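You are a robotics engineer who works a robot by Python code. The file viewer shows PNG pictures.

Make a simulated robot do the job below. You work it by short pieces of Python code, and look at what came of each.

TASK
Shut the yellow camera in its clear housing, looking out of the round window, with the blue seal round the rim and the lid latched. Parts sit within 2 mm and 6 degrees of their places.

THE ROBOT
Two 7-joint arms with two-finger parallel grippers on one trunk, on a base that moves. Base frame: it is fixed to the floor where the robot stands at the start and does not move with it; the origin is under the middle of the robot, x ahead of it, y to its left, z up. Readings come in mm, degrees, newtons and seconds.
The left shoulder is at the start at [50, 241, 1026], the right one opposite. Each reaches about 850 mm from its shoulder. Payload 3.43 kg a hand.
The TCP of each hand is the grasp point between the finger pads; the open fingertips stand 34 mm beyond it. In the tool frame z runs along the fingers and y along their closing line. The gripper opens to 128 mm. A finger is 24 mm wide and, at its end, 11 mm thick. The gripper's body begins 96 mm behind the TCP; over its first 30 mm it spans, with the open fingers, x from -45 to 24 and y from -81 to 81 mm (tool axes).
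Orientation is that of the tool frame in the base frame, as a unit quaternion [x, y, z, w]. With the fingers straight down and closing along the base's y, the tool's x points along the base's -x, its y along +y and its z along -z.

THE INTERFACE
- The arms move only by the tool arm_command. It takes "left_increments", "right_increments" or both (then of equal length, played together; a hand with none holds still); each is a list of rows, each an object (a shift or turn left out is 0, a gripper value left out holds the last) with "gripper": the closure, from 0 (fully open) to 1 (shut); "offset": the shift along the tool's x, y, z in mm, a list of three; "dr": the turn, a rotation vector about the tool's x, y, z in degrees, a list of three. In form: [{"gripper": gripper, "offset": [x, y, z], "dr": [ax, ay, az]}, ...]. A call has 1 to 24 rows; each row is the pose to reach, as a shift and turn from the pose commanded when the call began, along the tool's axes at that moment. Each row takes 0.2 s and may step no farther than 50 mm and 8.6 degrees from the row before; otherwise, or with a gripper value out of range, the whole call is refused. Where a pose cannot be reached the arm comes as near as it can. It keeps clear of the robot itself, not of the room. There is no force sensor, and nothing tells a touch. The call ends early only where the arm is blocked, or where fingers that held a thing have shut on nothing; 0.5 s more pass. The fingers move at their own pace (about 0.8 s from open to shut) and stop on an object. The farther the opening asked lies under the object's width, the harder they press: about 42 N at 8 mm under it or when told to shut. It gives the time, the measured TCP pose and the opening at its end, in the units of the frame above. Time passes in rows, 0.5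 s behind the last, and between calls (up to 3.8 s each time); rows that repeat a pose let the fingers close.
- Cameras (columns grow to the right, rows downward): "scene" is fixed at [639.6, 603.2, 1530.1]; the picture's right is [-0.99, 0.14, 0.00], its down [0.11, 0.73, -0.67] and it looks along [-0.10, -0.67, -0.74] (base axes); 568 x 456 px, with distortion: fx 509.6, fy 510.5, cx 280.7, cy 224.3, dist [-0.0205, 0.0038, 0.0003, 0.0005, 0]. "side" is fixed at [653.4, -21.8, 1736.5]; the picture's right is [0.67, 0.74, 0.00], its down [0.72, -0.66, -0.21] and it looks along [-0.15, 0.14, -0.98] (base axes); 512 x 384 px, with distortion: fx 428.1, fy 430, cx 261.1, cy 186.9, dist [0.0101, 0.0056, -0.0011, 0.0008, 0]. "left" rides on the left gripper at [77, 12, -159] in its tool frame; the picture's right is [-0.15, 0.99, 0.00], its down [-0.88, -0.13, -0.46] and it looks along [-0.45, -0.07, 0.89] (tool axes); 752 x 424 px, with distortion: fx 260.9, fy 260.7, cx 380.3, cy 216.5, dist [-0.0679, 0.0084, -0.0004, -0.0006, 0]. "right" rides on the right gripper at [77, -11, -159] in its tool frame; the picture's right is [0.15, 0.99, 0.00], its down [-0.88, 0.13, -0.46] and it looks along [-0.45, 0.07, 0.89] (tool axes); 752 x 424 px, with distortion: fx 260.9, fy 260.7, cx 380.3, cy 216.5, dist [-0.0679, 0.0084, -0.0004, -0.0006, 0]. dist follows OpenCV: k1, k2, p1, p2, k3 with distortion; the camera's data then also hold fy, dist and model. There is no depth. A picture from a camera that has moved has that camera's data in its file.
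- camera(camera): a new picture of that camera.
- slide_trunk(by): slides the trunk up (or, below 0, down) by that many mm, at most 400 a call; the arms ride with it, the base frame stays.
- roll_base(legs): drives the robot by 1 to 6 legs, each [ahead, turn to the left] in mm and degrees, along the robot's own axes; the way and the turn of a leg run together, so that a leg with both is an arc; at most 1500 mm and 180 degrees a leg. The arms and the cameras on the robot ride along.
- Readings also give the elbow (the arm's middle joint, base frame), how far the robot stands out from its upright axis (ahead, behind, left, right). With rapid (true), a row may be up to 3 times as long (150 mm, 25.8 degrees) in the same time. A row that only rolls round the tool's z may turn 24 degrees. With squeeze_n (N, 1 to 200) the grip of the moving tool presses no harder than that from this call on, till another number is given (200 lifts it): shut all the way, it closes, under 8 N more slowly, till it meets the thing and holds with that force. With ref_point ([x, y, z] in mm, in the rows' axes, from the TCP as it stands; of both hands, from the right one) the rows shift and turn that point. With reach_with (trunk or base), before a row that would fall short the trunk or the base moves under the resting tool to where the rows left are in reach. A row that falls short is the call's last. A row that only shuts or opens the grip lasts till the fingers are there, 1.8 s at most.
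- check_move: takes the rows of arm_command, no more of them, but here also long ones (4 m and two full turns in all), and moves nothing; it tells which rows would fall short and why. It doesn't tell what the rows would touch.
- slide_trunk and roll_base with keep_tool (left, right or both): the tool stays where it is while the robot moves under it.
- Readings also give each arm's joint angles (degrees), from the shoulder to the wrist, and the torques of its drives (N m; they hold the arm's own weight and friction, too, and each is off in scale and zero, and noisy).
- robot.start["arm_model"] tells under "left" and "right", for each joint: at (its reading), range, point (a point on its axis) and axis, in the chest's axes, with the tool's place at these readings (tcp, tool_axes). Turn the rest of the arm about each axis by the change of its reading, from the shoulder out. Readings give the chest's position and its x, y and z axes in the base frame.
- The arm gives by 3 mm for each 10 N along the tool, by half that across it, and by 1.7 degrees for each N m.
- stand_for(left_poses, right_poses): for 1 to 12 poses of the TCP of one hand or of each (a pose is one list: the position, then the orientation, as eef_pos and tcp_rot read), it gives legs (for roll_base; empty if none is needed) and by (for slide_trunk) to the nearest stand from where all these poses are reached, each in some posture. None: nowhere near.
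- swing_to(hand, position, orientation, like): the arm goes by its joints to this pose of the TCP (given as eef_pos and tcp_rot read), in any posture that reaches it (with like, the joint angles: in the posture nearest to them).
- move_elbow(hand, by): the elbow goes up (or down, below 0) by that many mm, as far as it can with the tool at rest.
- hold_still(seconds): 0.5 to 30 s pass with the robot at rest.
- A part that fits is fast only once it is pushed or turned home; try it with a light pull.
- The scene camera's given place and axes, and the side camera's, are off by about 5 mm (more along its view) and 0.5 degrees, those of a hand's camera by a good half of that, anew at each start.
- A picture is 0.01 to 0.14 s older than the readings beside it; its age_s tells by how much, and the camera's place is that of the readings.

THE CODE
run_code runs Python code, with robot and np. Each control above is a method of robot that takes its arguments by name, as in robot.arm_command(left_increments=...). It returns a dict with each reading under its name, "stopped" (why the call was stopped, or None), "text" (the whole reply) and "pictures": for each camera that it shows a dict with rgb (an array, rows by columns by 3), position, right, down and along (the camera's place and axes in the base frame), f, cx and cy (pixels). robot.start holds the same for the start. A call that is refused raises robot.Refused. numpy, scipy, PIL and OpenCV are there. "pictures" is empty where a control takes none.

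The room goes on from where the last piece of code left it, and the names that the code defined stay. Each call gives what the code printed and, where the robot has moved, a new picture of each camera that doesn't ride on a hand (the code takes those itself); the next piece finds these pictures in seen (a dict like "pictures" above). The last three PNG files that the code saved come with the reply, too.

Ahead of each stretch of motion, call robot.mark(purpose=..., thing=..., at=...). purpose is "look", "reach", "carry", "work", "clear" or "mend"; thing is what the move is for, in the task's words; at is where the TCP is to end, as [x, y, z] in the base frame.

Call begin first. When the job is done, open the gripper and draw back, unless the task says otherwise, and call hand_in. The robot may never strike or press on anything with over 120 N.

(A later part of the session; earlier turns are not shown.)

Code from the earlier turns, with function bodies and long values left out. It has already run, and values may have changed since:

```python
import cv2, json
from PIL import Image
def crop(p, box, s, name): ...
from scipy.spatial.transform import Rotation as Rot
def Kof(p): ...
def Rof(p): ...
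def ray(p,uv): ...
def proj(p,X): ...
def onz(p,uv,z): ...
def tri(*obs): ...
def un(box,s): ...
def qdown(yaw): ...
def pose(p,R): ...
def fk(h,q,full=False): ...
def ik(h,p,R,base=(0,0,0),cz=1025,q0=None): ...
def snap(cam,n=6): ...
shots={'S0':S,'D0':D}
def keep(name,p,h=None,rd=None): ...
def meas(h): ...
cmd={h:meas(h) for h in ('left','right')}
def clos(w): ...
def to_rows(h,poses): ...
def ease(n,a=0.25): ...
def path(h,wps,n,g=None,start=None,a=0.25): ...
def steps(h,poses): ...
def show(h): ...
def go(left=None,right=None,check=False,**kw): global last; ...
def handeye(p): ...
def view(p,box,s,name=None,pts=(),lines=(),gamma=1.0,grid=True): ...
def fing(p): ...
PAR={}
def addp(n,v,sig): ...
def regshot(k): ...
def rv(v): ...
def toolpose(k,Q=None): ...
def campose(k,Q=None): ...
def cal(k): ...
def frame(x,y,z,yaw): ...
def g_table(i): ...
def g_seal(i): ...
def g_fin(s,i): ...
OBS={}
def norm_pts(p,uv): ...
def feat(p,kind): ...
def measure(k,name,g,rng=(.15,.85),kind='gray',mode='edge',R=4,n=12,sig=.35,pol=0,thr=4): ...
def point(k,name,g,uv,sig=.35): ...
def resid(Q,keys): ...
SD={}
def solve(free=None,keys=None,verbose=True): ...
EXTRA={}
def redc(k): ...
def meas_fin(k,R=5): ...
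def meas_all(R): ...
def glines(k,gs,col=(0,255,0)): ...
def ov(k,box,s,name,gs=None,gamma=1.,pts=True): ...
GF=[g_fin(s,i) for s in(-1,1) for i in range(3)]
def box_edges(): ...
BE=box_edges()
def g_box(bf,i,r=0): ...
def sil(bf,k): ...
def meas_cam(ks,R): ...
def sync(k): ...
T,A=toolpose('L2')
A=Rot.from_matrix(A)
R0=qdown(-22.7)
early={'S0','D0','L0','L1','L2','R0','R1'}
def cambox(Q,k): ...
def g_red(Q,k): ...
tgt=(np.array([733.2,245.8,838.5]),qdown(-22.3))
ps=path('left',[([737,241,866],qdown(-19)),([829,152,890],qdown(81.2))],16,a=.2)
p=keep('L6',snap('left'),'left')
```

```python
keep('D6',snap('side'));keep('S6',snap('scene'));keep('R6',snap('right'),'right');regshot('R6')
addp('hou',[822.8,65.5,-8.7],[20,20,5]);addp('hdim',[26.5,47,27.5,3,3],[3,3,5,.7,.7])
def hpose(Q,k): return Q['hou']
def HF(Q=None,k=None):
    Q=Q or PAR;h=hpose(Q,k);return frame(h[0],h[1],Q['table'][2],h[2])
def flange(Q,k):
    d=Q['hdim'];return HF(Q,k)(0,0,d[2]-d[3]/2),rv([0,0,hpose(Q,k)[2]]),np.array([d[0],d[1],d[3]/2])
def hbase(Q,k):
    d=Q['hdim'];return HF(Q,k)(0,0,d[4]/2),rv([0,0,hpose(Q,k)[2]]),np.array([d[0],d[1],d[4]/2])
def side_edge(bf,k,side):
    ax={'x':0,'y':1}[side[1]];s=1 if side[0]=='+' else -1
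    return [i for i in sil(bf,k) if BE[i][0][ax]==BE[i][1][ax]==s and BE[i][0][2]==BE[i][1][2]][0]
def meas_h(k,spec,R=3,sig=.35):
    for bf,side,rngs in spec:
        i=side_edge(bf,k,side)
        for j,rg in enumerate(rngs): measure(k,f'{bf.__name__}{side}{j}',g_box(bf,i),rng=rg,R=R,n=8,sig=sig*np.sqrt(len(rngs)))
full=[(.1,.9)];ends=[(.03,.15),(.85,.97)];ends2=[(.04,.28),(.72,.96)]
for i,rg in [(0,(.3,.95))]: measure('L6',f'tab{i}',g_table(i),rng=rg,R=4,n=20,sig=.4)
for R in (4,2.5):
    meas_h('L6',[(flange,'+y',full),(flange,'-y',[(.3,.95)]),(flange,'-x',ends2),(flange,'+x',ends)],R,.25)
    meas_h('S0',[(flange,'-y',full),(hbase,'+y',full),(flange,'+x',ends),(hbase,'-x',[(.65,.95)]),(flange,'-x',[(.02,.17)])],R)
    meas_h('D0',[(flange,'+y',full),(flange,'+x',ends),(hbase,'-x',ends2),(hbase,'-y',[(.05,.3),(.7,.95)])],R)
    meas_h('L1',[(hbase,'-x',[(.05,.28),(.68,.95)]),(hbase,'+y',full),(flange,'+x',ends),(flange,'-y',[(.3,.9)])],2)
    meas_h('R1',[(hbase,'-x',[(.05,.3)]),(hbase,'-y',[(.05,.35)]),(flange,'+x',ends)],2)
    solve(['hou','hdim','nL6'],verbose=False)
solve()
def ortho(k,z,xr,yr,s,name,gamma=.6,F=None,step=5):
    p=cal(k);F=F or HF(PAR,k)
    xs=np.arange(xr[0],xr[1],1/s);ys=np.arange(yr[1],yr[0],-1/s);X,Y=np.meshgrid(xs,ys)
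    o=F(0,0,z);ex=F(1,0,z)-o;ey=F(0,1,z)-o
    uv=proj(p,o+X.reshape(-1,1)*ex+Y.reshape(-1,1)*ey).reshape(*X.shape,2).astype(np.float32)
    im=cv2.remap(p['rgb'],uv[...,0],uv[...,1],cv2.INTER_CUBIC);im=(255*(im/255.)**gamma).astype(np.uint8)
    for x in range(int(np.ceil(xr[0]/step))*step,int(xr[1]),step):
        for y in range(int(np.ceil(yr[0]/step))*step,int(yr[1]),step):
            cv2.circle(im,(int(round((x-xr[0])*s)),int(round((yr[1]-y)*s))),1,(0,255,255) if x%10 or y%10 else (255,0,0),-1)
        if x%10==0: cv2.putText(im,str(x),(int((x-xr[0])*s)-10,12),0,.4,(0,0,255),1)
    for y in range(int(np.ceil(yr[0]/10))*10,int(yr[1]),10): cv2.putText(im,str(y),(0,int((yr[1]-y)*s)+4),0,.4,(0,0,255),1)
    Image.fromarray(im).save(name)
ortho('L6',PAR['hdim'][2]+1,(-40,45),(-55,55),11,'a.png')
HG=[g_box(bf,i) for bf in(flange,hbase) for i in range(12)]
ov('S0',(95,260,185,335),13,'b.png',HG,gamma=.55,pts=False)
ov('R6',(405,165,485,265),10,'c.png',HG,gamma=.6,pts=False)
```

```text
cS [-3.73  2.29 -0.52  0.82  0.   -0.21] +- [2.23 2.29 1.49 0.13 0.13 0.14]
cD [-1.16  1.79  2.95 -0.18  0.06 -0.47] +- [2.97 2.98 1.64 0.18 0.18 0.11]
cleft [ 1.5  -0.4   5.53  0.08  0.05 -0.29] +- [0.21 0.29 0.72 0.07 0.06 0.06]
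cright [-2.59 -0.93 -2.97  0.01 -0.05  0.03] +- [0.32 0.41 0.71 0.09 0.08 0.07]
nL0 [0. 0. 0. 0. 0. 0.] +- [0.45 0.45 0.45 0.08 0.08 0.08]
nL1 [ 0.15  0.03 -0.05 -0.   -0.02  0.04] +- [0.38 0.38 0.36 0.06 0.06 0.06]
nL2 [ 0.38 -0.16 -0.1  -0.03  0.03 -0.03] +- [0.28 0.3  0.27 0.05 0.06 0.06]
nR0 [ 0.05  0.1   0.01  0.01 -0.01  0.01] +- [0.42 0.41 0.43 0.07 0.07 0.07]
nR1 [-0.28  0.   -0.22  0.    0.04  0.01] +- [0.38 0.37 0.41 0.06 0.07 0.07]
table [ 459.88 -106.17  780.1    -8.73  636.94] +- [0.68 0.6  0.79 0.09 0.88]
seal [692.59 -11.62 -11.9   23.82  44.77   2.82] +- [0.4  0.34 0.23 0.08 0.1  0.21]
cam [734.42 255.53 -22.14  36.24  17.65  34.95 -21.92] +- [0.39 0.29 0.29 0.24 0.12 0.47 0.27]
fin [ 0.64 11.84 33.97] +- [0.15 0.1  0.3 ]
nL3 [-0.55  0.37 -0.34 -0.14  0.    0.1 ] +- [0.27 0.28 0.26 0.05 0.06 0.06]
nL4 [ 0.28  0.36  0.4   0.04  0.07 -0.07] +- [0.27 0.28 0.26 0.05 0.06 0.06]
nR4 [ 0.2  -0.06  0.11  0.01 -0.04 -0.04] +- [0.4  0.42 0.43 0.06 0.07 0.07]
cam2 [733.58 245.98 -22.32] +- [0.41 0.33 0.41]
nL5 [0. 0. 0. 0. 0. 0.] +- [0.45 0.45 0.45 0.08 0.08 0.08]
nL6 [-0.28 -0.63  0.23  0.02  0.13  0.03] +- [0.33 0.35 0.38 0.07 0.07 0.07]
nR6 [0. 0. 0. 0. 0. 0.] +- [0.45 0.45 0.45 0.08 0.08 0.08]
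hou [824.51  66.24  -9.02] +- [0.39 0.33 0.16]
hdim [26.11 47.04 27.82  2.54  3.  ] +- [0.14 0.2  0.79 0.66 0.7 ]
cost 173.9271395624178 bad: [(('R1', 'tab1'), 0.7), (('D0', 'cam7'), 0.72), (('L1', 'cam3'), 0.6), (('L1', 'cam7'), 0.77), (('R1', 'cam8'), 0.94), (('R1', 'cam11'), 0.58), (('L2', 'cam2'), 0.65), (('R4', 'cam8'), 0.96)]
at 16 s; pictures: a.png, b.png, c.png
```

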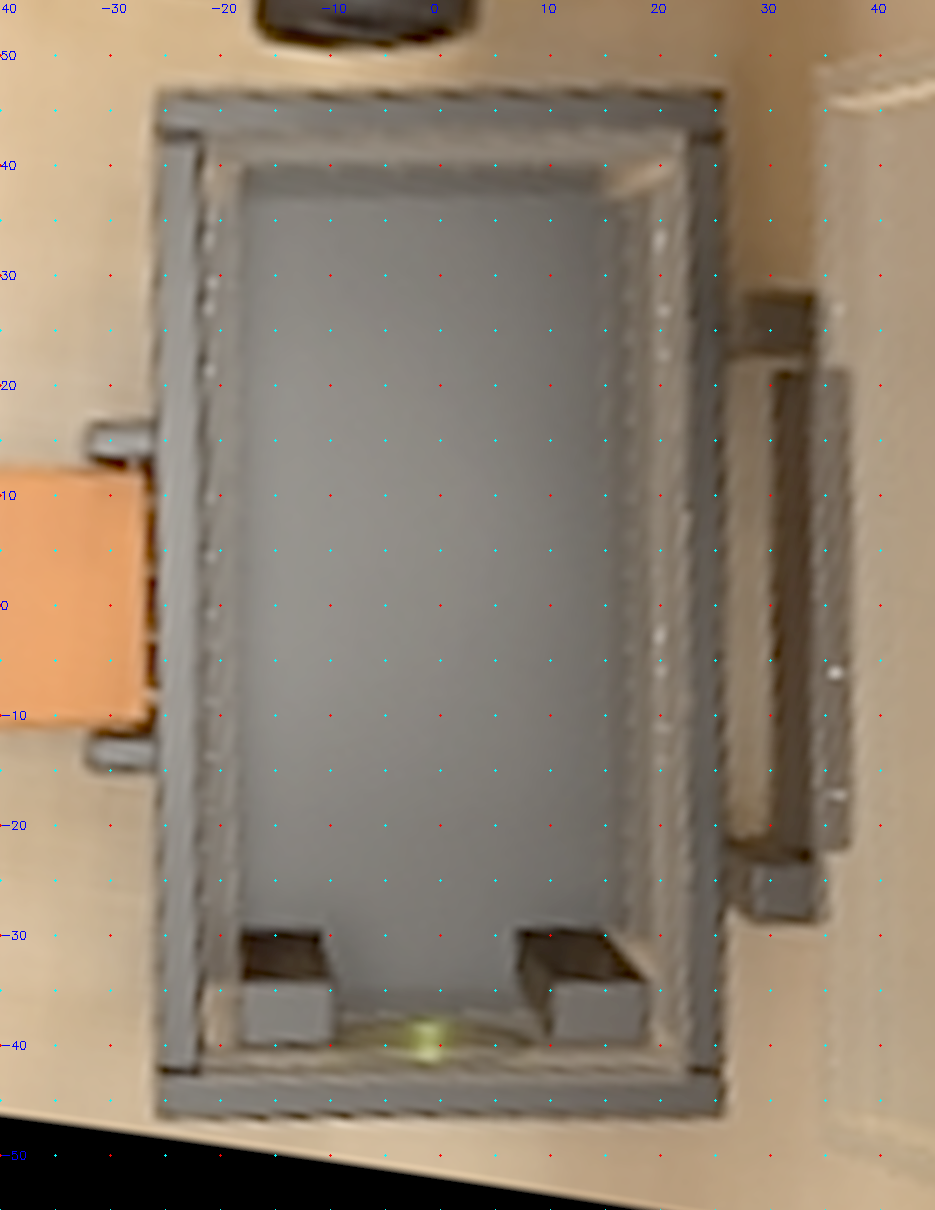

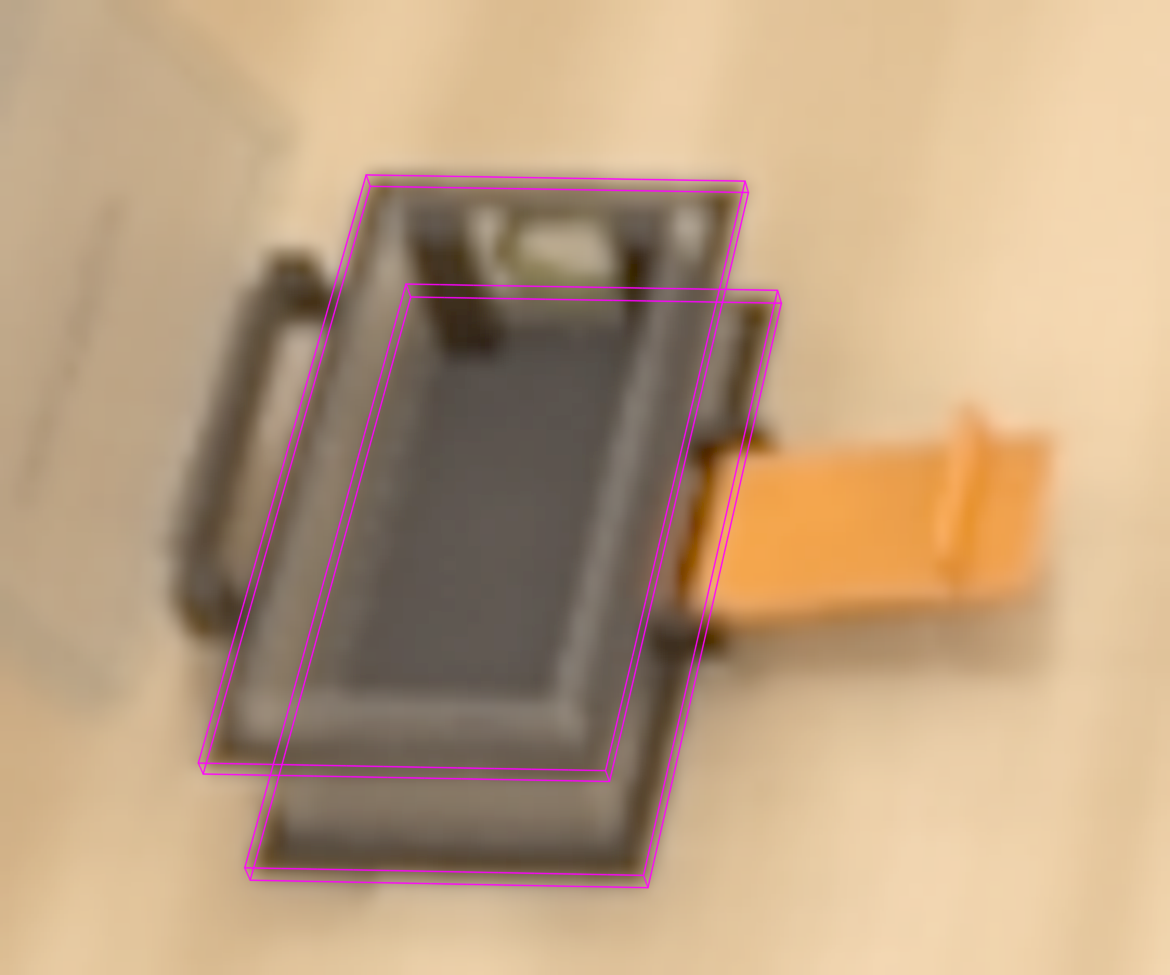

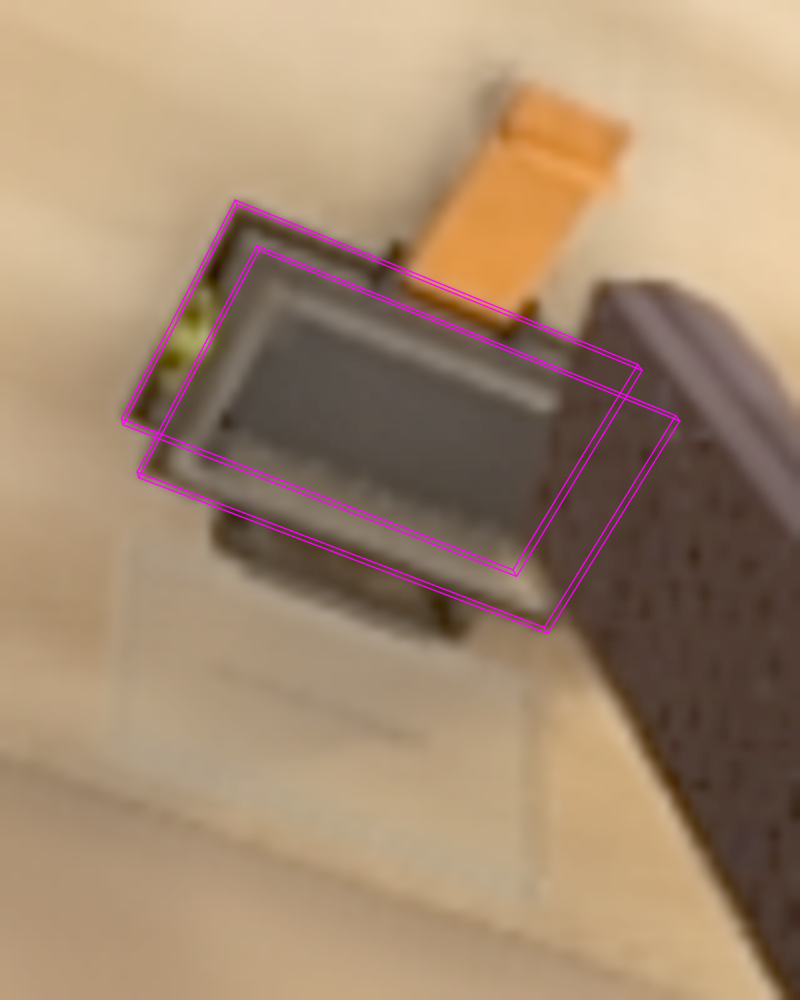

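```python
addp('held',[-1.5,0,42.5,0,0,0],[5,.25,3,.25,1,.25])
HELD={'L5':'L5','L6':'L6','S6':'L6','D6':'L6','R6':'L6'}
FL=np.diag([-1.,1,-1])
def cambox(Q,k):
    c=Q['cam'];H=np.array([c[3],c[4],c[5]/2])
    if k in HELD:
        T,A=toolpose(HELD[k],Q);h=Q['held'];return T+A@h[:3],A@rv(h[3:])@FL,H
    q=c if k in early else Q['cam2']
    return np.array([q[0],q[1],Q['table'][2]+c[5]/2]),rv([0,0,q[2]]),H
def ex1(Q):
    C,R,H=cambox(Q,'L5');C4,R4,_=cambox(Q,'L4');d=R4.T@(C-C4)
    return np.array([d[0]/.2,d[2]/.2,np.degrees(R[2,0])/.1,(toolpose('L3',Q)[0][2]-33.8-Q['table'][2]-Q['cam'][5])/.5])
EXTRA['cam']=ex1
k='L5'
for i in range(4): measure(k,f'seal{i}',g_seal(i),kind='blue',mode='ridge',R=6,sig=.3,rng=(.2,.8))
for i,rg in [(1,(.1,.65)),(2,(.45,.9))]: measure(k,f'tab{i}',g_table(i),rng=rg,R=4,n=20,sig=.4)
def redc(k,th=55):
    p=cal(k);u=proj(p,g_red(PAR,k))[0].round().astype(int);im=p['rgb'][u[1]-14:u[1]+15,u[0]-14:u[0]+15].astype(float)
    m=((im[...,0]-im[...,1])>th)&(im[...,1]-im[...,2]<40)
    n,lab,st,ce=cv2.connectedComponentsWithStats(m.astype(np.uint8));i=1+st[1:,4].argmax()
    m=cv2.dilate((lab==i).astype(np.uint8),np.ones((5,5)))>0;ring=(cv2.dilate(m.astype(np.uint8),np.ones((3,3)))>0)&~m
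    G=(im[...,1]-im[...,2])/im[...,0];w=np.clip(((np.median(G[ring])-G)/(np.median(G[ring])-np.median(G[lab==i]))-.2)/.6,0,1)*m
    yy,xx=np.mgrid[-14:15,-14:15];return u+[(w*xx).sum()/w.sum(),(w*yy).sum()/w.sum()]
for k in ['L2','L3','L4','L5','L6','D6']: point(k,'red',g_red,redc(k),.25);print(k,redc(k))
measure('L6','back',g_box(cambox,side_edge(cambox,'L6','+x'),2.5),kind='yel',R=3,n=8,sig=.35)
solve(verbose=False)
for n in ['table','cam','held','hou','hdim','cleft','nL6']: print(n,PAR[n],SD[n])
C,R,H=cambox(PAR,'L6');Fc=lambda *v:C+R@np.array(v,float)
ortho('L6',H[2]-1,(-50,45),(-25,25),12,'a.png',F=Fc,gamma=.8)
ortho('L6',-H[2]+1.5,(-55,-25),(-25,25),16,'b.png',F=Fc,gamma=.8)
CG=[g_box(cambox,i) for i in range(12)]
ov('S6',(70,285,170,365),11,'c.png',CG,pts=False)
```

```text
L2 [367.42 156.68]
L3 [362.63 167.64]
L4 [369.67 153.93]
L5 [372.61 169.93]
L6 [372.82 170.05]
Traceback (most recent call last):
  File "code18", line 25, in <module>
    for k in ['L2','L3','L4','L5','L6','D6']: point(k,'red',g_red,redc(k),.25);print(k,redc(k))
                                                                  ~~~~^^^
  File "code18", line 21, in redc
    n,lab,st,ce=cv2.connectedComponentsWithStats(m.astype(np.uint8));i=1+st[1:,4].argmax()
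                                                                         ~~~~~~~~~~~~~~~^^
ValueError: attempt to get argmax of an empty sequence
at 16 s; pictures: none, as the robot has not moved
```

```python
try: point('D6','red',g_red,redc('D6',35),.35);print(redc('D6',35),proj(cal('D6'),g_red(PAR,'D6')))
except Exception as e: print(e)
measure('L6','back',g_box(cambox,side_edge(cambox,'L6','+x'),2.5),kind='yel',R=3,n=8,sig=.35)
solve(verbose=False)
for n in ['table','cam','held','hou','hdim','cleft','nL6']: print(n,PAR[n],SD[n])
C,R,H=cambox(PAR,'L6');Fc=lambda *v:C+R@np.array(v,float)
ortho('L6',H[2]-1,(-50,45),(-25,25),12,'a.png',F=Fc,gamma=.8)
ortho('L6',-H[2]+1.5,(-55,-25),(-25,25),16,'b.png',F=Fc,gamma=.8)
CG=[g_box(cambox,i) for i in range(12)]
ov('S6',(70,285,170,365),11,'c.png',CG,pts=False)
```

```text
[376.44 290.11] [[377.3  290.05]]
table [ 459.59 -106.22  780.46   -8.73  637.06] [0.66 0.59 0.59 0.08 0.85]
cam [734.17 255.6  -22.21  36.29  17.63  35.13 -22.18] [0.36 0.28 0.29 0.24 0.11 0.44 0.26]
held [-0.68  0.07 42.29  0.02  0.07  0.03] [0.34 0.15 0.49 0.24 0.12 0.24]
hou [824.31  66.24  -9.02] [0.36 0.32 0.16]
hdim [26.11 47.05 27.93  2.54  3.  ] [0.14 0.2  0.79 0.66 0.7 ]
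cleft [ 1.55 -0.23  4.93  0.09  0.03 -0.29] [0.21 0.27 0.55 0.06 0.06 0.06]
nL6 [-0.46 -0.5   0.14  0.03  0.12  0.03] [0.32 0.34 0.38 0.07 0.07 0.07]
at 16 s; pictures: a.png, b.png, c.png
```

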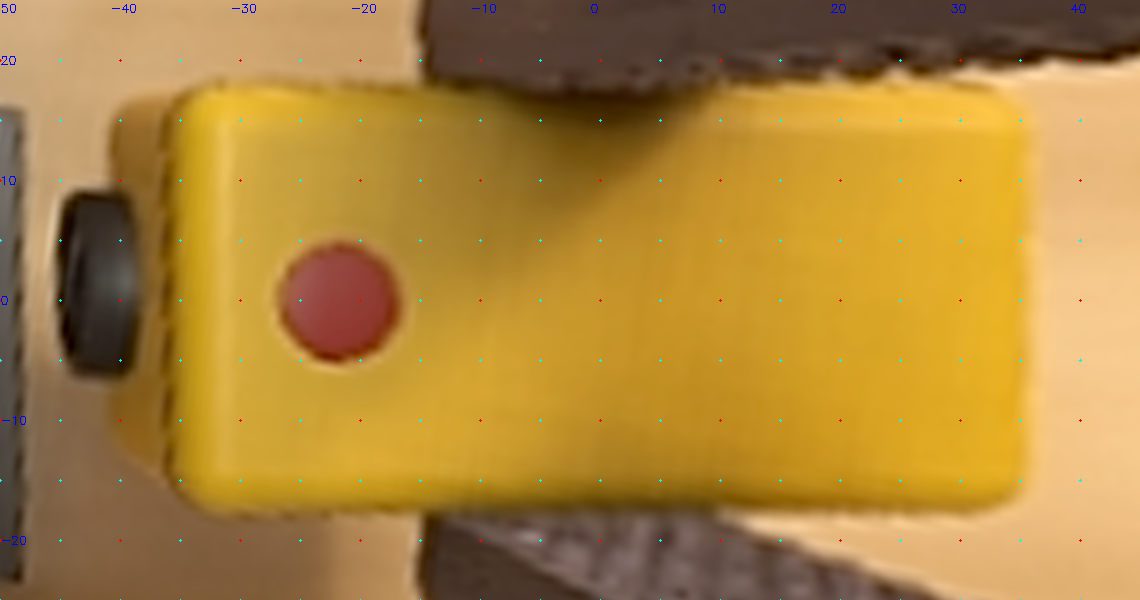

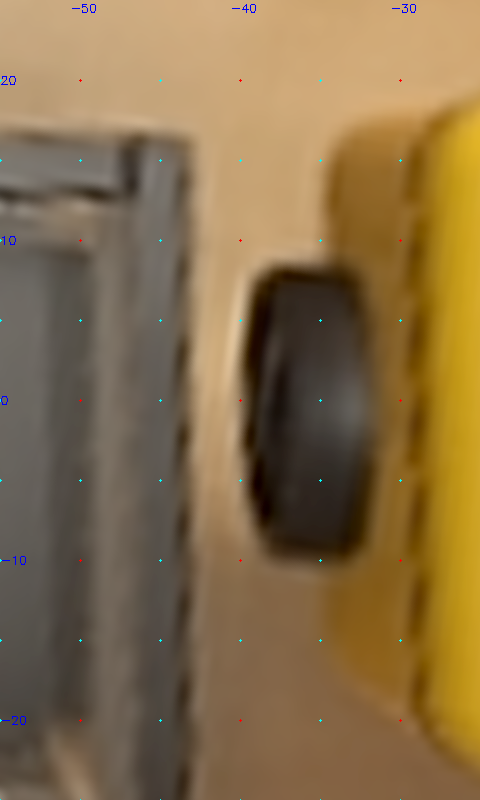

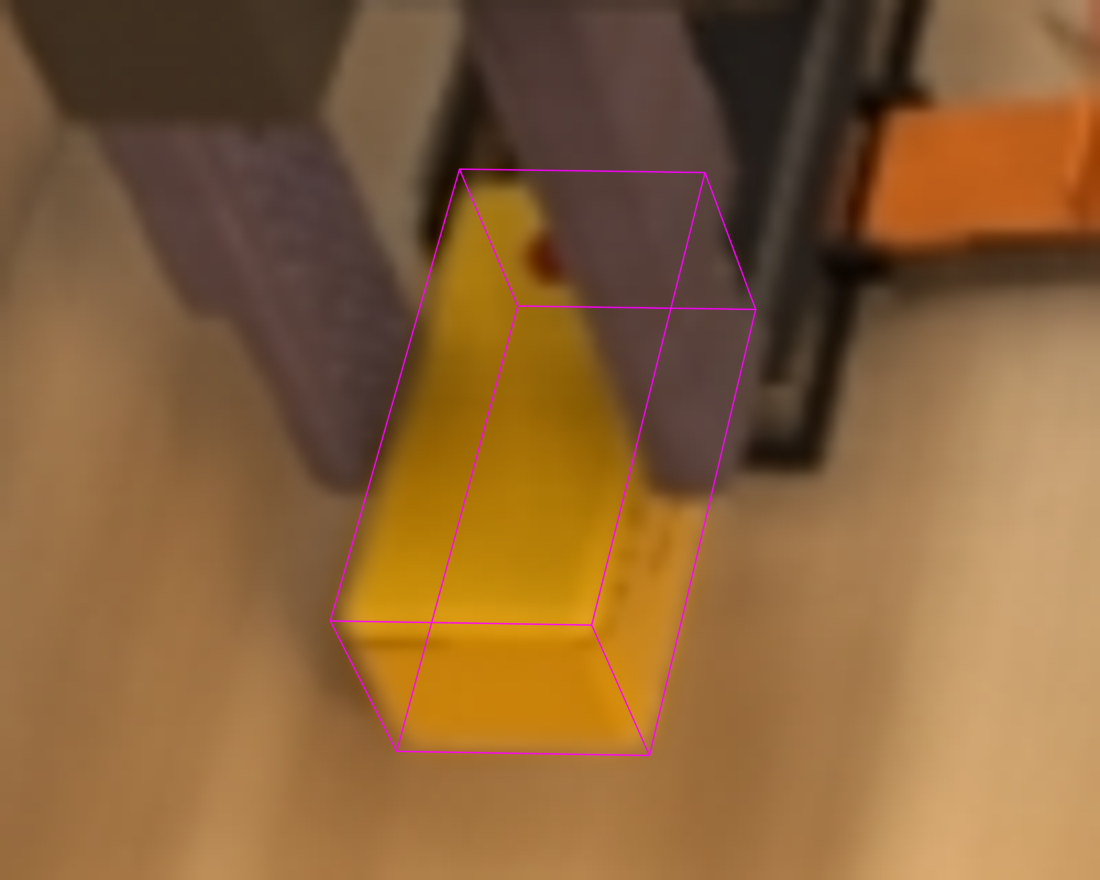

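```python
for key in list(OBS):
    if key[1].startswith('cam') and key[1][3:].isdigit():
        OBS[key]=(g_box(cambox,int(key[1][3:]),4),)+OBS[key][1:]
def meas_held(k,front=True):
    measure(k,'back',g_box(cambox,side_edge(cambox,k,'+x'),4),kind='yel',R=3,n=8,sig=.35)
    if front:
        for j,rg in enumerate([(0.02,.1),(.9,.98)]): measure(k,f'front{j}',g_box(cambox,side_edge(cambox,k,'-x'),4),kind='B',R=3,n=4,sig=.4,rng=rg)
meas_held('L6');meas_held('L5')
solve(verbose=False)
for n in ['table','cam','held','hou','hdim','cleft','nL6']: print(n,PAR[n],SD[n])
print('actual-cmd',toolpose('L6')[0]-cmd['left'][0],(Rot.from_matrix(toolpose('L6')[1])*cmd['left'][1].inv()).as_rotvec(degrees=True))
Rt=qdown(90+PAR['hou'][2])
pt=HF()(0,2.9,37+PAR['cam'][5]/2)-Rt.apply(PAR['held'][:3])-[0,0.4,1.0]
print(pt)
r=go(left=path('left',[([826,95,886],Rt),(pt,Rt)],6,a=.4)+[(pt,Rt,None)])
p=keep('L7',snap('left'),'left');regshot('L7');print(p['tcp_c'])
keep('D7',snap('side'));keep('S7',snap('scene'));keep('R7',snap('right'),'right');regshot('R7')
for k in ['L7','S7','D7','R7']: HELD[k]='L7'
ov('L7',(290,100,470,260),7,'a.png',[g_box(flange,i) for i in range(12)],gamma=.6)
view(shots['S7'],(85,245,185,335),10,'b.png',gamma=.6);view(shots['R7'],(405,165,485,265),10,'c.png',gamma=.6)
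```

```text
table [ 459.59 -106.21  780.27   -8.73  637.16] [0.66 0.59 0.58 0.08 0.85]
cam [734.72 255.32 -22.32  36.07  17.86  35.41 -22.87] [0.31 0.27 0.29 0.14 0.11 0.42 0.13]
held [-1.4   0.09 42.36  0.04  0.04 -0.04] [0.21 0.15 0.48 0.24 0.12 0.22]
hou [824.35  66.23  -9.01] [0.36 0.32 0.16]
hdim [26.12 47.06 27.92  2.55  3.  ] [0.14 0.19 0.79 0.66 0.7 ]
cleft [ 1.53 -0.24  5.07  0.1   0.04 -0.3 ] [0.21 0.27 0.54 0.06 0.06 0.06]
nL6 [-0.44 -0.53  0.11  0.03  0.12  0.03] [0.32 0.34 0.38 0.07 0.07 0.07]
actual-cmd [-0.1   0.49  0.94] [-0.07  0.12  0.02]
[824.68  67.29 876.33]
left steps (7, np.float64(22.3), np.float64(0.1))
left pos [823.6  66.6 876.2] cmd [824.7  67.3 876.3] rot err [-0.07  0.09  0.09] w 35.5 q [109.6, 2.6, -107.8, 59.7, 115.4, -86.1, 129.2] tau [20.03, 0.86, 8.13, -3.51, -0.01, 0.12, -0.04]
t 17.7 stopped None chest [287.5, 13.1, 1025.1]
[823.77  66.33 877.07]
at 18 s; pictures: scene, side, a.png, b.png, c.png
```

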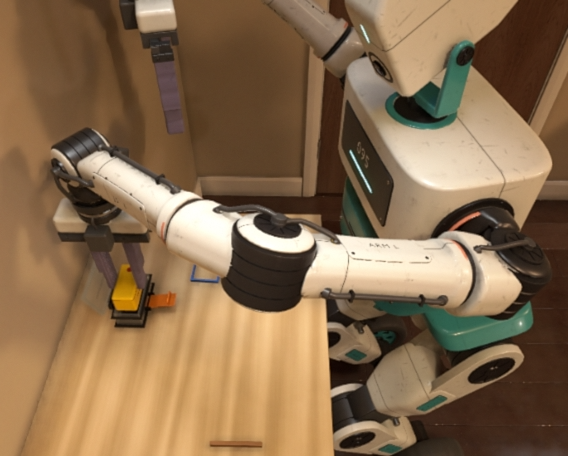

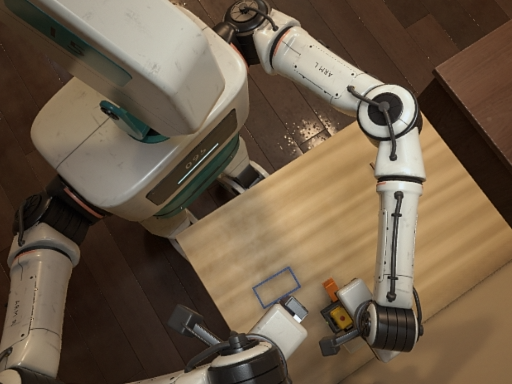

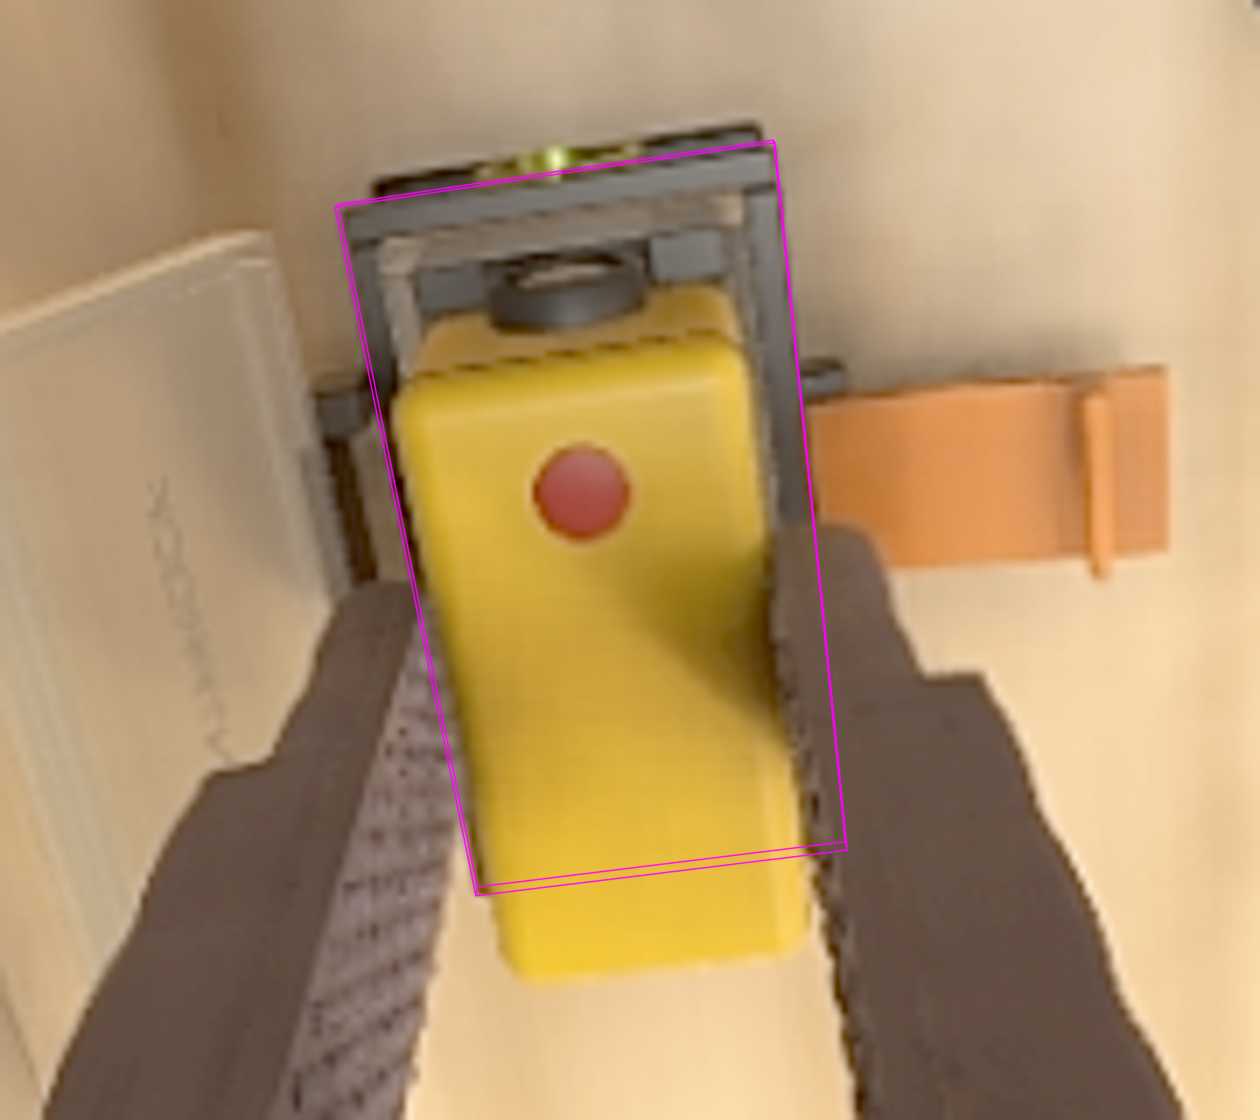

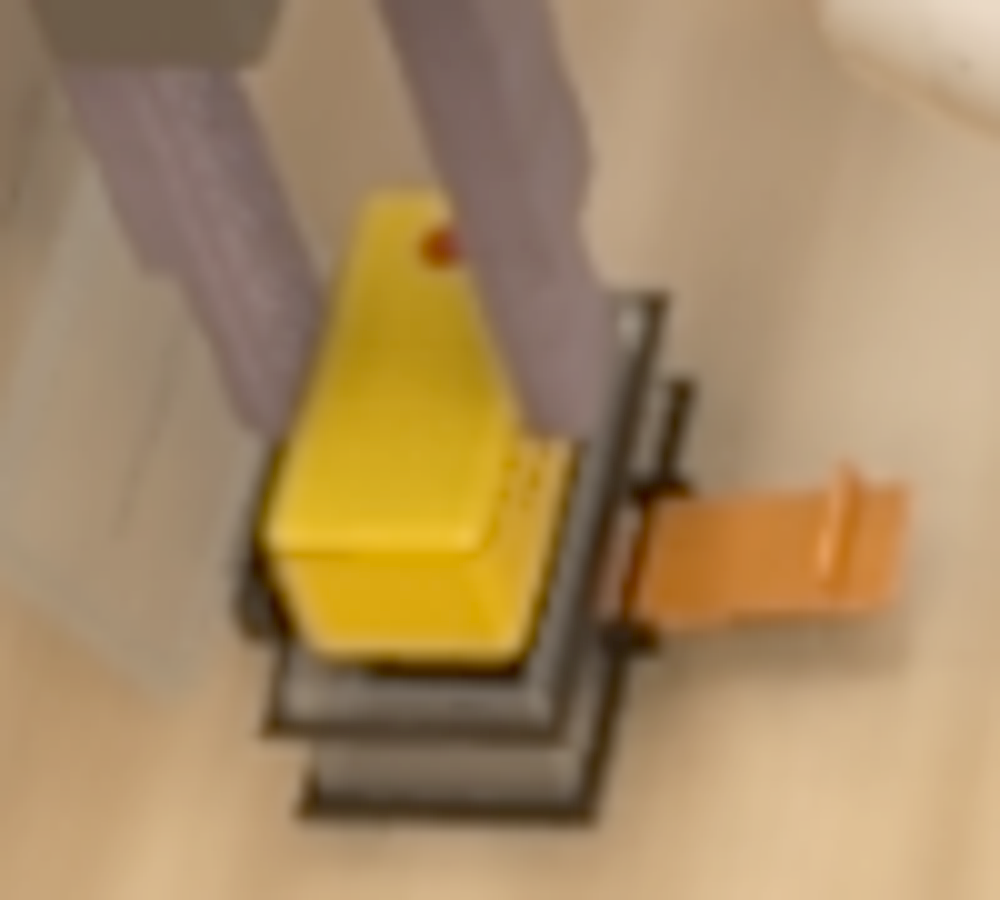

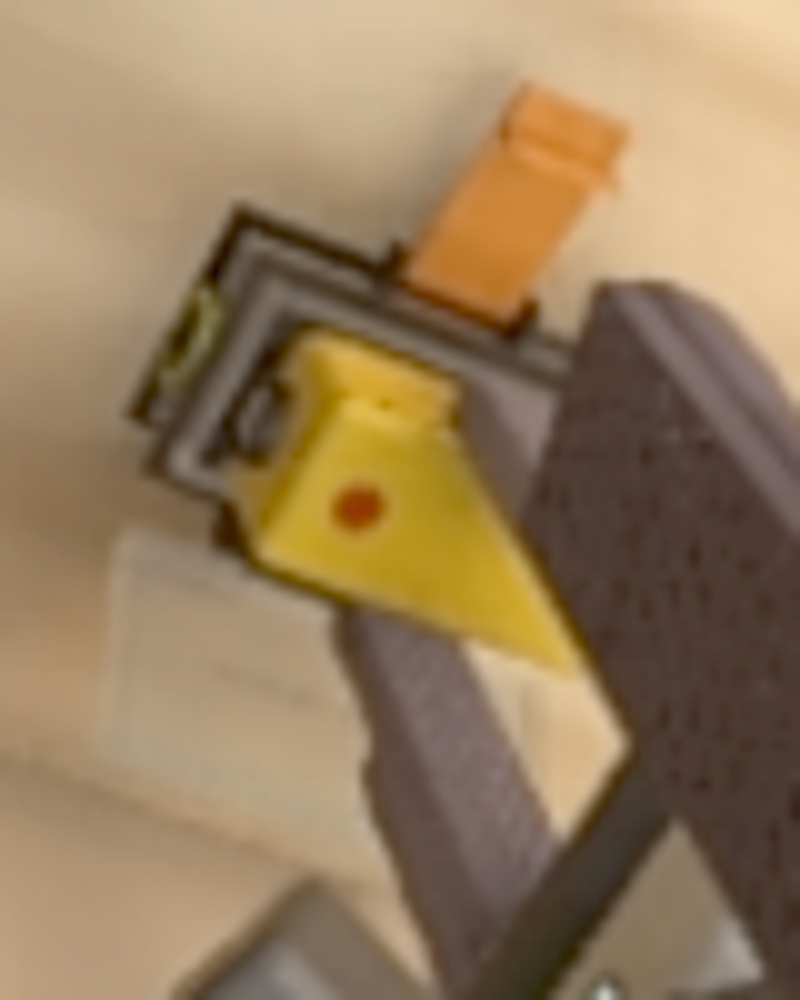

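```python
k='L7'
meas_h(k,[(hbase,'-y',[(.04,.27),(.73,.96)]),(flange,'-x',[(.02,.28)]),(flange,'+x',[(.02,.2)])],2.5,.25)
for i in range(4): measure(k,f'seal{i}',g_seal(i),kind='blue',mode='ridge',R=7,sig=.3,rng=(.2,.8))
measure(k,'tab0',g_table(0),rng=(.2,.8),R=4,n=20,sig=.4)
for kk in ['L7','R7','D7']: point(kk,'red',g_red,redc(kk,35 if kk=='D7' else 55),.25)
measure(k,'back',g_box(cambox,side_edge(cambox,k,'+x'),4),kind='yel',R=3,n=8,sig=.35)
for j,rg in enumerate([(0.02,.1),(.9,.98)]): measure(k,f'front{j}',g_box(cambox,side_edge(cambox,k,'-x'),4),R=2.5,n=4,sig=.4,rng=rg)
measure('S7','back',g_box(cambox,side_edge(cambox,'S7','+x'),4),R=1.8,n=8,sig=.35)
measure('S7','side',g_box(cambox,side_edge(cambox,'S7','+y'),4),R=1.8,n=8,sig=.35,rng=(.6,.95))
meas_h('R7',[(hbase,'-x',[(.05,.3)]),(hbase,'-y',[(.05,.35)]),(flange,'+x',[(.02,.1)])],2)
for i in range(4): measure('R7',f'seal{i}',g_seal(i),kind='blue',mode='ridge',R=5,sig=.3,rng=(.2,.8))
addp('post',[10,18.4,-34,-40,30],[1,1,2,2,4])
def g_post(s,i):
    def f(Q,k):
        a_,b_,y1,y0,z=Q['post'];F=HF(Q,k)
        return [(F(s*a_,y0,z),F(s*b_,y0,z)),(F(s*a_,y1,z),F(s*b_,y1,z)),(F(s*b_,y0,z),F(s*b_,y1,z))][i]
    return f
for s in(-1,1):
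    for kk,ii in [('L6',(0,1,2)),('L7',(0,2))]:
        for i in ii: measure(kk,f'post{s}{i}',g_post(s,i),R=1.8,n=4,sig=.35,rng=(.3,.7),thr=2)
solve(verbose=False)
for n in ['table','cam','held','hou','hdim','post','cleft','nL7']: print(n,PAR[n],SD[n])
def inH(X,k=None):
    return rv([0,0,-hpose(PAR,k)[2]])@(np.array(X)-HF(PAR,k)(0,0,0))
C,R,H=cambox(PAR,'L7');print('camera centre in housing',inH(C),'bottom',inH(C)[2]-H[2],Rot.from_matrix(rv([0,0,-PAR['hou'][2]-90])@R).as_rotvec(degrees=True))
print('actual-cmd',toolpose('L7')[0]-cmd['left'][0])
print([(kk,round(float(np.mean(e)),2)) for kk,e in zip(OBS,resid(PAR,list(OBS))) if kk[0][1]=='7'])
ortho('L7',32,(-35,35),(-55,-15),16,'a.png')
ov('S7',(95,260,165,335),14,'b.png',HG+CG,gamma=.6)
```

```text
none L7 seal0
table [ 459.73 -106.08  780.51   -8.73  637.06] [0.61 0.56 0.54 0.08 0.8 ]
cam [734.78 255.35 -22.35  36.06  17.88  35.32 -22.97] [0.29 0.26 0.29 0.13 0.11 0.4  0.12]
held [-1.47  0.11 42.33  0.    0.02  0.  ] [0.19 0.14 0.46 0.23 0.12 0.2 ]
hou [824.34  66.38  -8.98] [0.29 0.26 0.13]
hdim [26.09 46.97 28.1   2.6   3.  ] [0.1  0.15 0.61 0.65 0.7 ]
post [ 10.    18.61 -33.73 -39.9   31.97] [1.   0.12 0.17 0.15 0.67]
cleft [ 1.4  -0.4   4.92  0.05  0.07 -0.29] [0.18 0.26 0.52 0.06 0.05 0.06]
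nL7 [ 0.15 -0.23 -0.32  0.05  0.03  0.07] [0.26 0.29 0.32 0.07 0.06 0.06]
camera centre in housing [-0.66  1.22 53.47] bottom 35.81070199095973 [0.09 0.06 0.11]
actual-cmd [-0.84 -1.06 -0.02]
[(('L7', 'hbase-y0'), 0.12), (('L7', 'hbase-y1'), -0.09), (('L7', 'flange-x0'), -0.14), (('L7', 'flange+x0'), -0.04), (('L7', 'seal1'), -0.04), (('L7', 'seal2'), -0.01), (('L7', 'seal3'), 0.27), (('L7', 'tab0'), 0.25), (('L7', 'red'), 0.07), (('R7', 'red'), 0.09), (('D7', 'red'), 0.27), (('L7', 'back'), 0.07), (('L7', 'front0'), 0.06), (('L7', 'front1'), 0.41), (('S7', 'back'), 0.08), (('S7', 'side'), -0.11), (('R7', 'hbase-x0'), 0.15), (('R7', 'hbase-y0'), -0.15), (('R7', 'flange+x0'), -0.09), (('R7', 'seal0'), -0.01), (('R7', 'seal1'), -0.07), (('R7', 'seal2'), -0.01), (('R7', 'seal3'), 0.01), (('L7', 'post-10'), -0.26), (('L7', 'post-12'), 0.65), (('L7', 'post10'), -0.29), (('L7', 'post12'), -0.12)]
at 18 s; pictures: a.png, b.png
```

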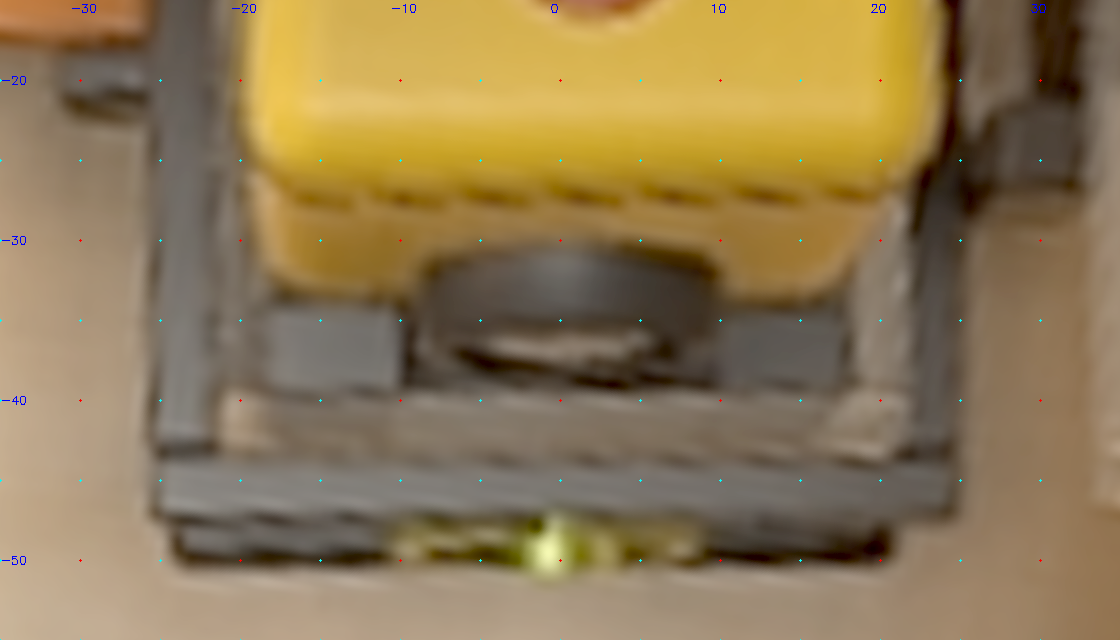

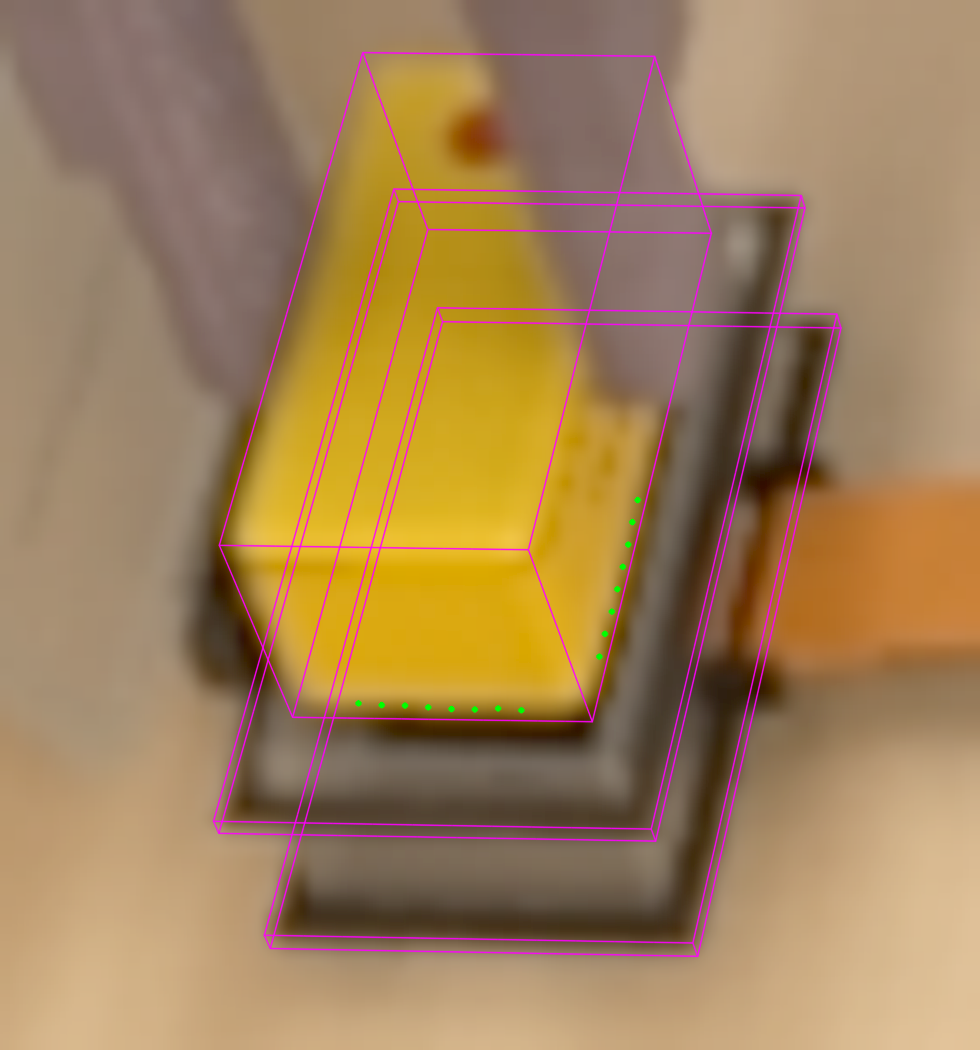

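```python
RH=lambda:rv([0,0,PAR['hou'][2]])
pt=cmd['left'][0]+RH()@[.66,1.85,-1.5];Rt=Rot.from_euler('z',-.1,degrees=True)*cmd['left'][1]
r=go(left=[(pt,Rt,None)])
def loc_left(k,front=True):
    keep(k,snap('left'),'left');regshot(k);HELD[k]=k
    for R in (3,2):
        meas_h(k,[(hbase,'-y',[(.04,.27),(.73,.96)]),(flange,'-x',[(.02,.28)]),(flange,'+x',[(.02,.2)])],R,.25)
        for i in (1,2,3): measure(k,f'seal{i}',g_seal(i),kind='blue',mode='ridge',R=7,sig=.3,rng=(.2,.8))
        solve(['n'+k],[kk for kk in OBS if kk[0]==k],verbose=False)
    C,R,H=cambox(PAR,k);print('camera centre in housing',inH(C),'bottom',inH(C)[2]-H[2],Rot.from_matrix(rv([0,0,-PAR['hou'][2]-90])@R).as_rotvec(degrees=True))
    print('actual-cmd',toolpose(k)[0]-cmd['left'][0],'n',PAR['n'+k],'red',redc(k),'tip',inH(toolpose(k)[0])[2]-34)
loc_left('L8')
ortho('L8',32,(-35,35),(-55,-15),16,'a.png')
keep('S8',snap('scene'));view(shots['S8'],(95,260,165,335),12,'b.png',gamma=.6)
```

```text
left steps (1, np.float64(2.5), np.float64(0.1))
left pos [824.6  69.3 875.4] cmd [825.6  69.  874.8] rot err [-0.07  0.09  0.19] w 35.5 q [109.4, 2.9, -107.8, 59.6, 115.2, -86.1, 128.9] tau [20.65, 0.25, 8.12, -4.16, 0.02, -0.14, -0.08]
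t 18.4 stopped None chest [287.5, 13.1, 1025.1]
camera centre in housing [ 0.36  4.34 52.1 ] bottom 34.434203161431924 [-0.02  0.15  0.09]
actual-cmd [-0.35  0.22  0.11] n [-0.15 -0.55 -0.65 -0.01 -0.04  0.06] red [372.75 170.02] tip 60.43258928078046
at 18 s; pictures: scene, side, a.png, b.png
```

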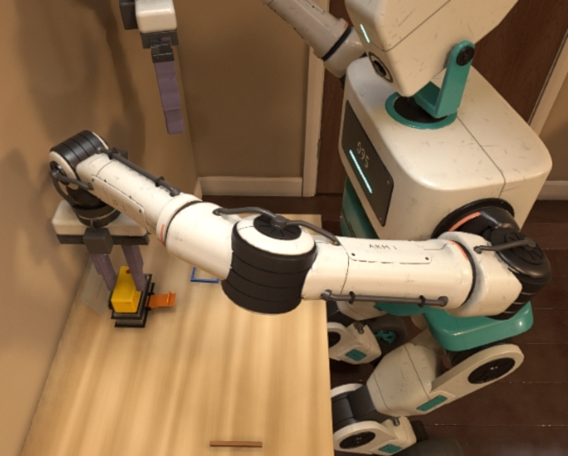

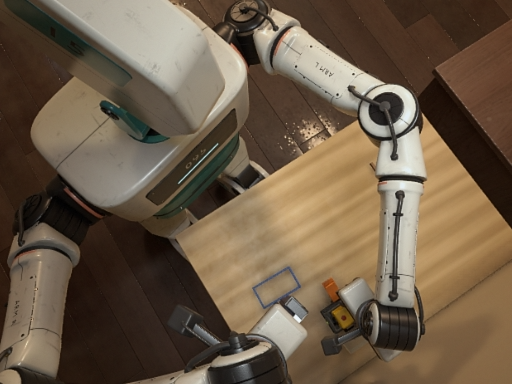

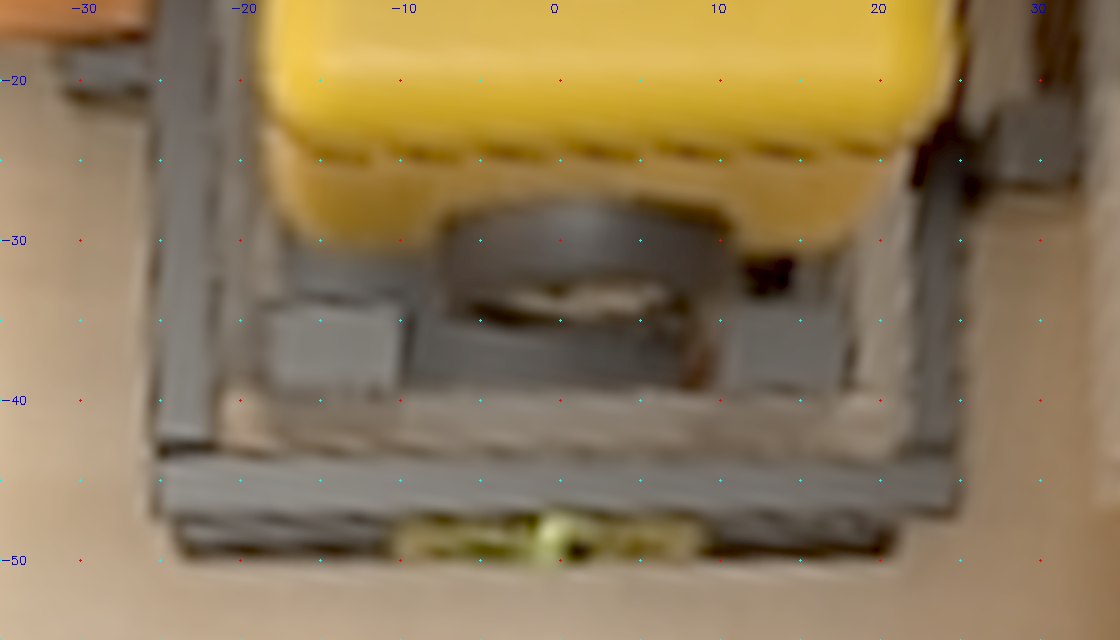

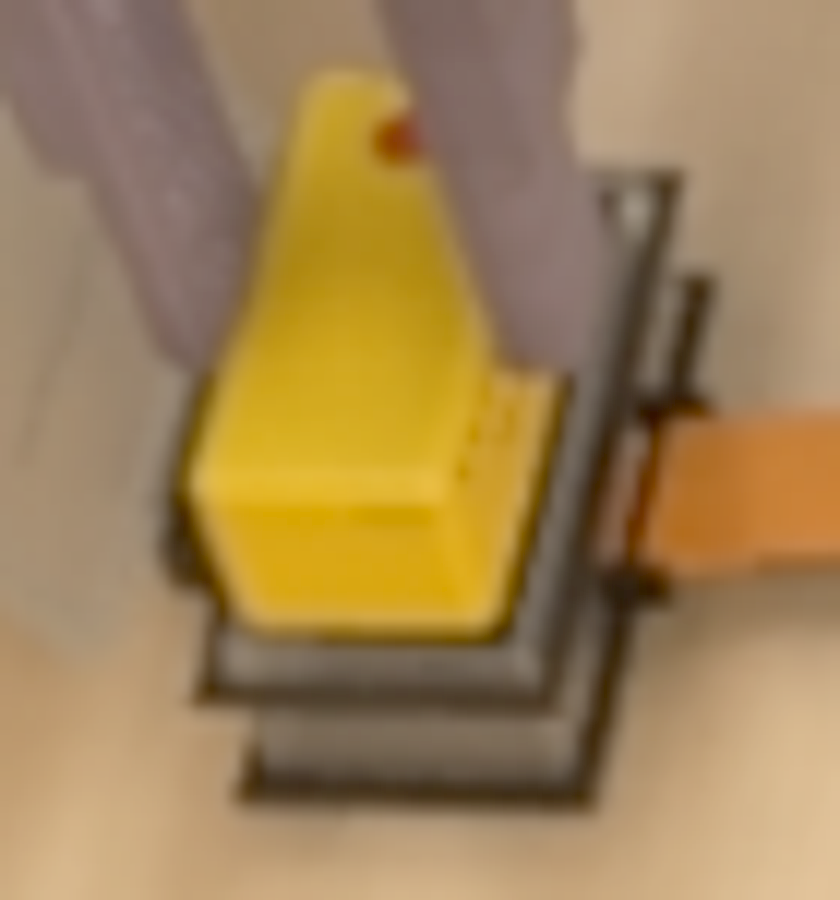

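```python
loc_left('L9')
print(shots['L9']['position'],shots['L8']['position'],shots['L9']['age_s'])
print(np.abs(shots['L9']['rgb'].astype(float)-shots['L8']['rgb']).mean())
```

```text
camera centre in housing [ 0.35  4.34 52.09] bottom 34.428393189111034 [-0.02  0.15  0.09]
actual-cmd [-0.36  0.22  0.1 ] n [-0.16 -0.55 -0.65 -0.01 -0.04  0.06] red [372.74 170.02] tip 60.42676651279726
[ 802.2   -3.4 1035.4] [ 802.2   -3.4 1035.4] 0.02
1.886086787434765
at 18 s; pictures: none, as the robot has not moved
```

```python
p0,Rt=cmd['left']
r=go(left=[(p0+RH()@d,Rt,None) for d in([-.3,-.8,-.6],[-.3,-.85,-2.8],[-.3,-.85,-5.5])])
loc_left('L10')
ortho('L10',32,(-35,35),(-55,-15),16,'a.png')
keep('S10',snap('scene'));ov('S10',(95,260,165,335),12,'b.png',HG,gamma=.6)
```

```text
left steps (3, np.float64(2.7), np.float64(0.0))
left pos [825.7  68.5 870.3] cmd [825.2  68.2 869.3] rot err [-0.16  0.01  0.19] w 35.5 q [109.1, 3.1, -107.9, 60.1, 114.9, -85.6, 129.1] tau [19.65, 1.33, 7.37, -3.71, -0.07, -0.15, -0.1]
t 19.5 stopped None chest [287.5, 13.2, 1025.1]
camera centre in housing [ 0.2   4.09 47.38] bottom 29.71770526356693 [-0.04  0.21 -0.1 ]
actual-cmd [-0.14  0.84  0.89] n [-1.08 -0.31 -0.4  -0.01  0.02 -0.1 ] red [372.73 170.03] tip 55.71752760692516
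at 19 s; pictures: scene, side, a.png, b.png
```

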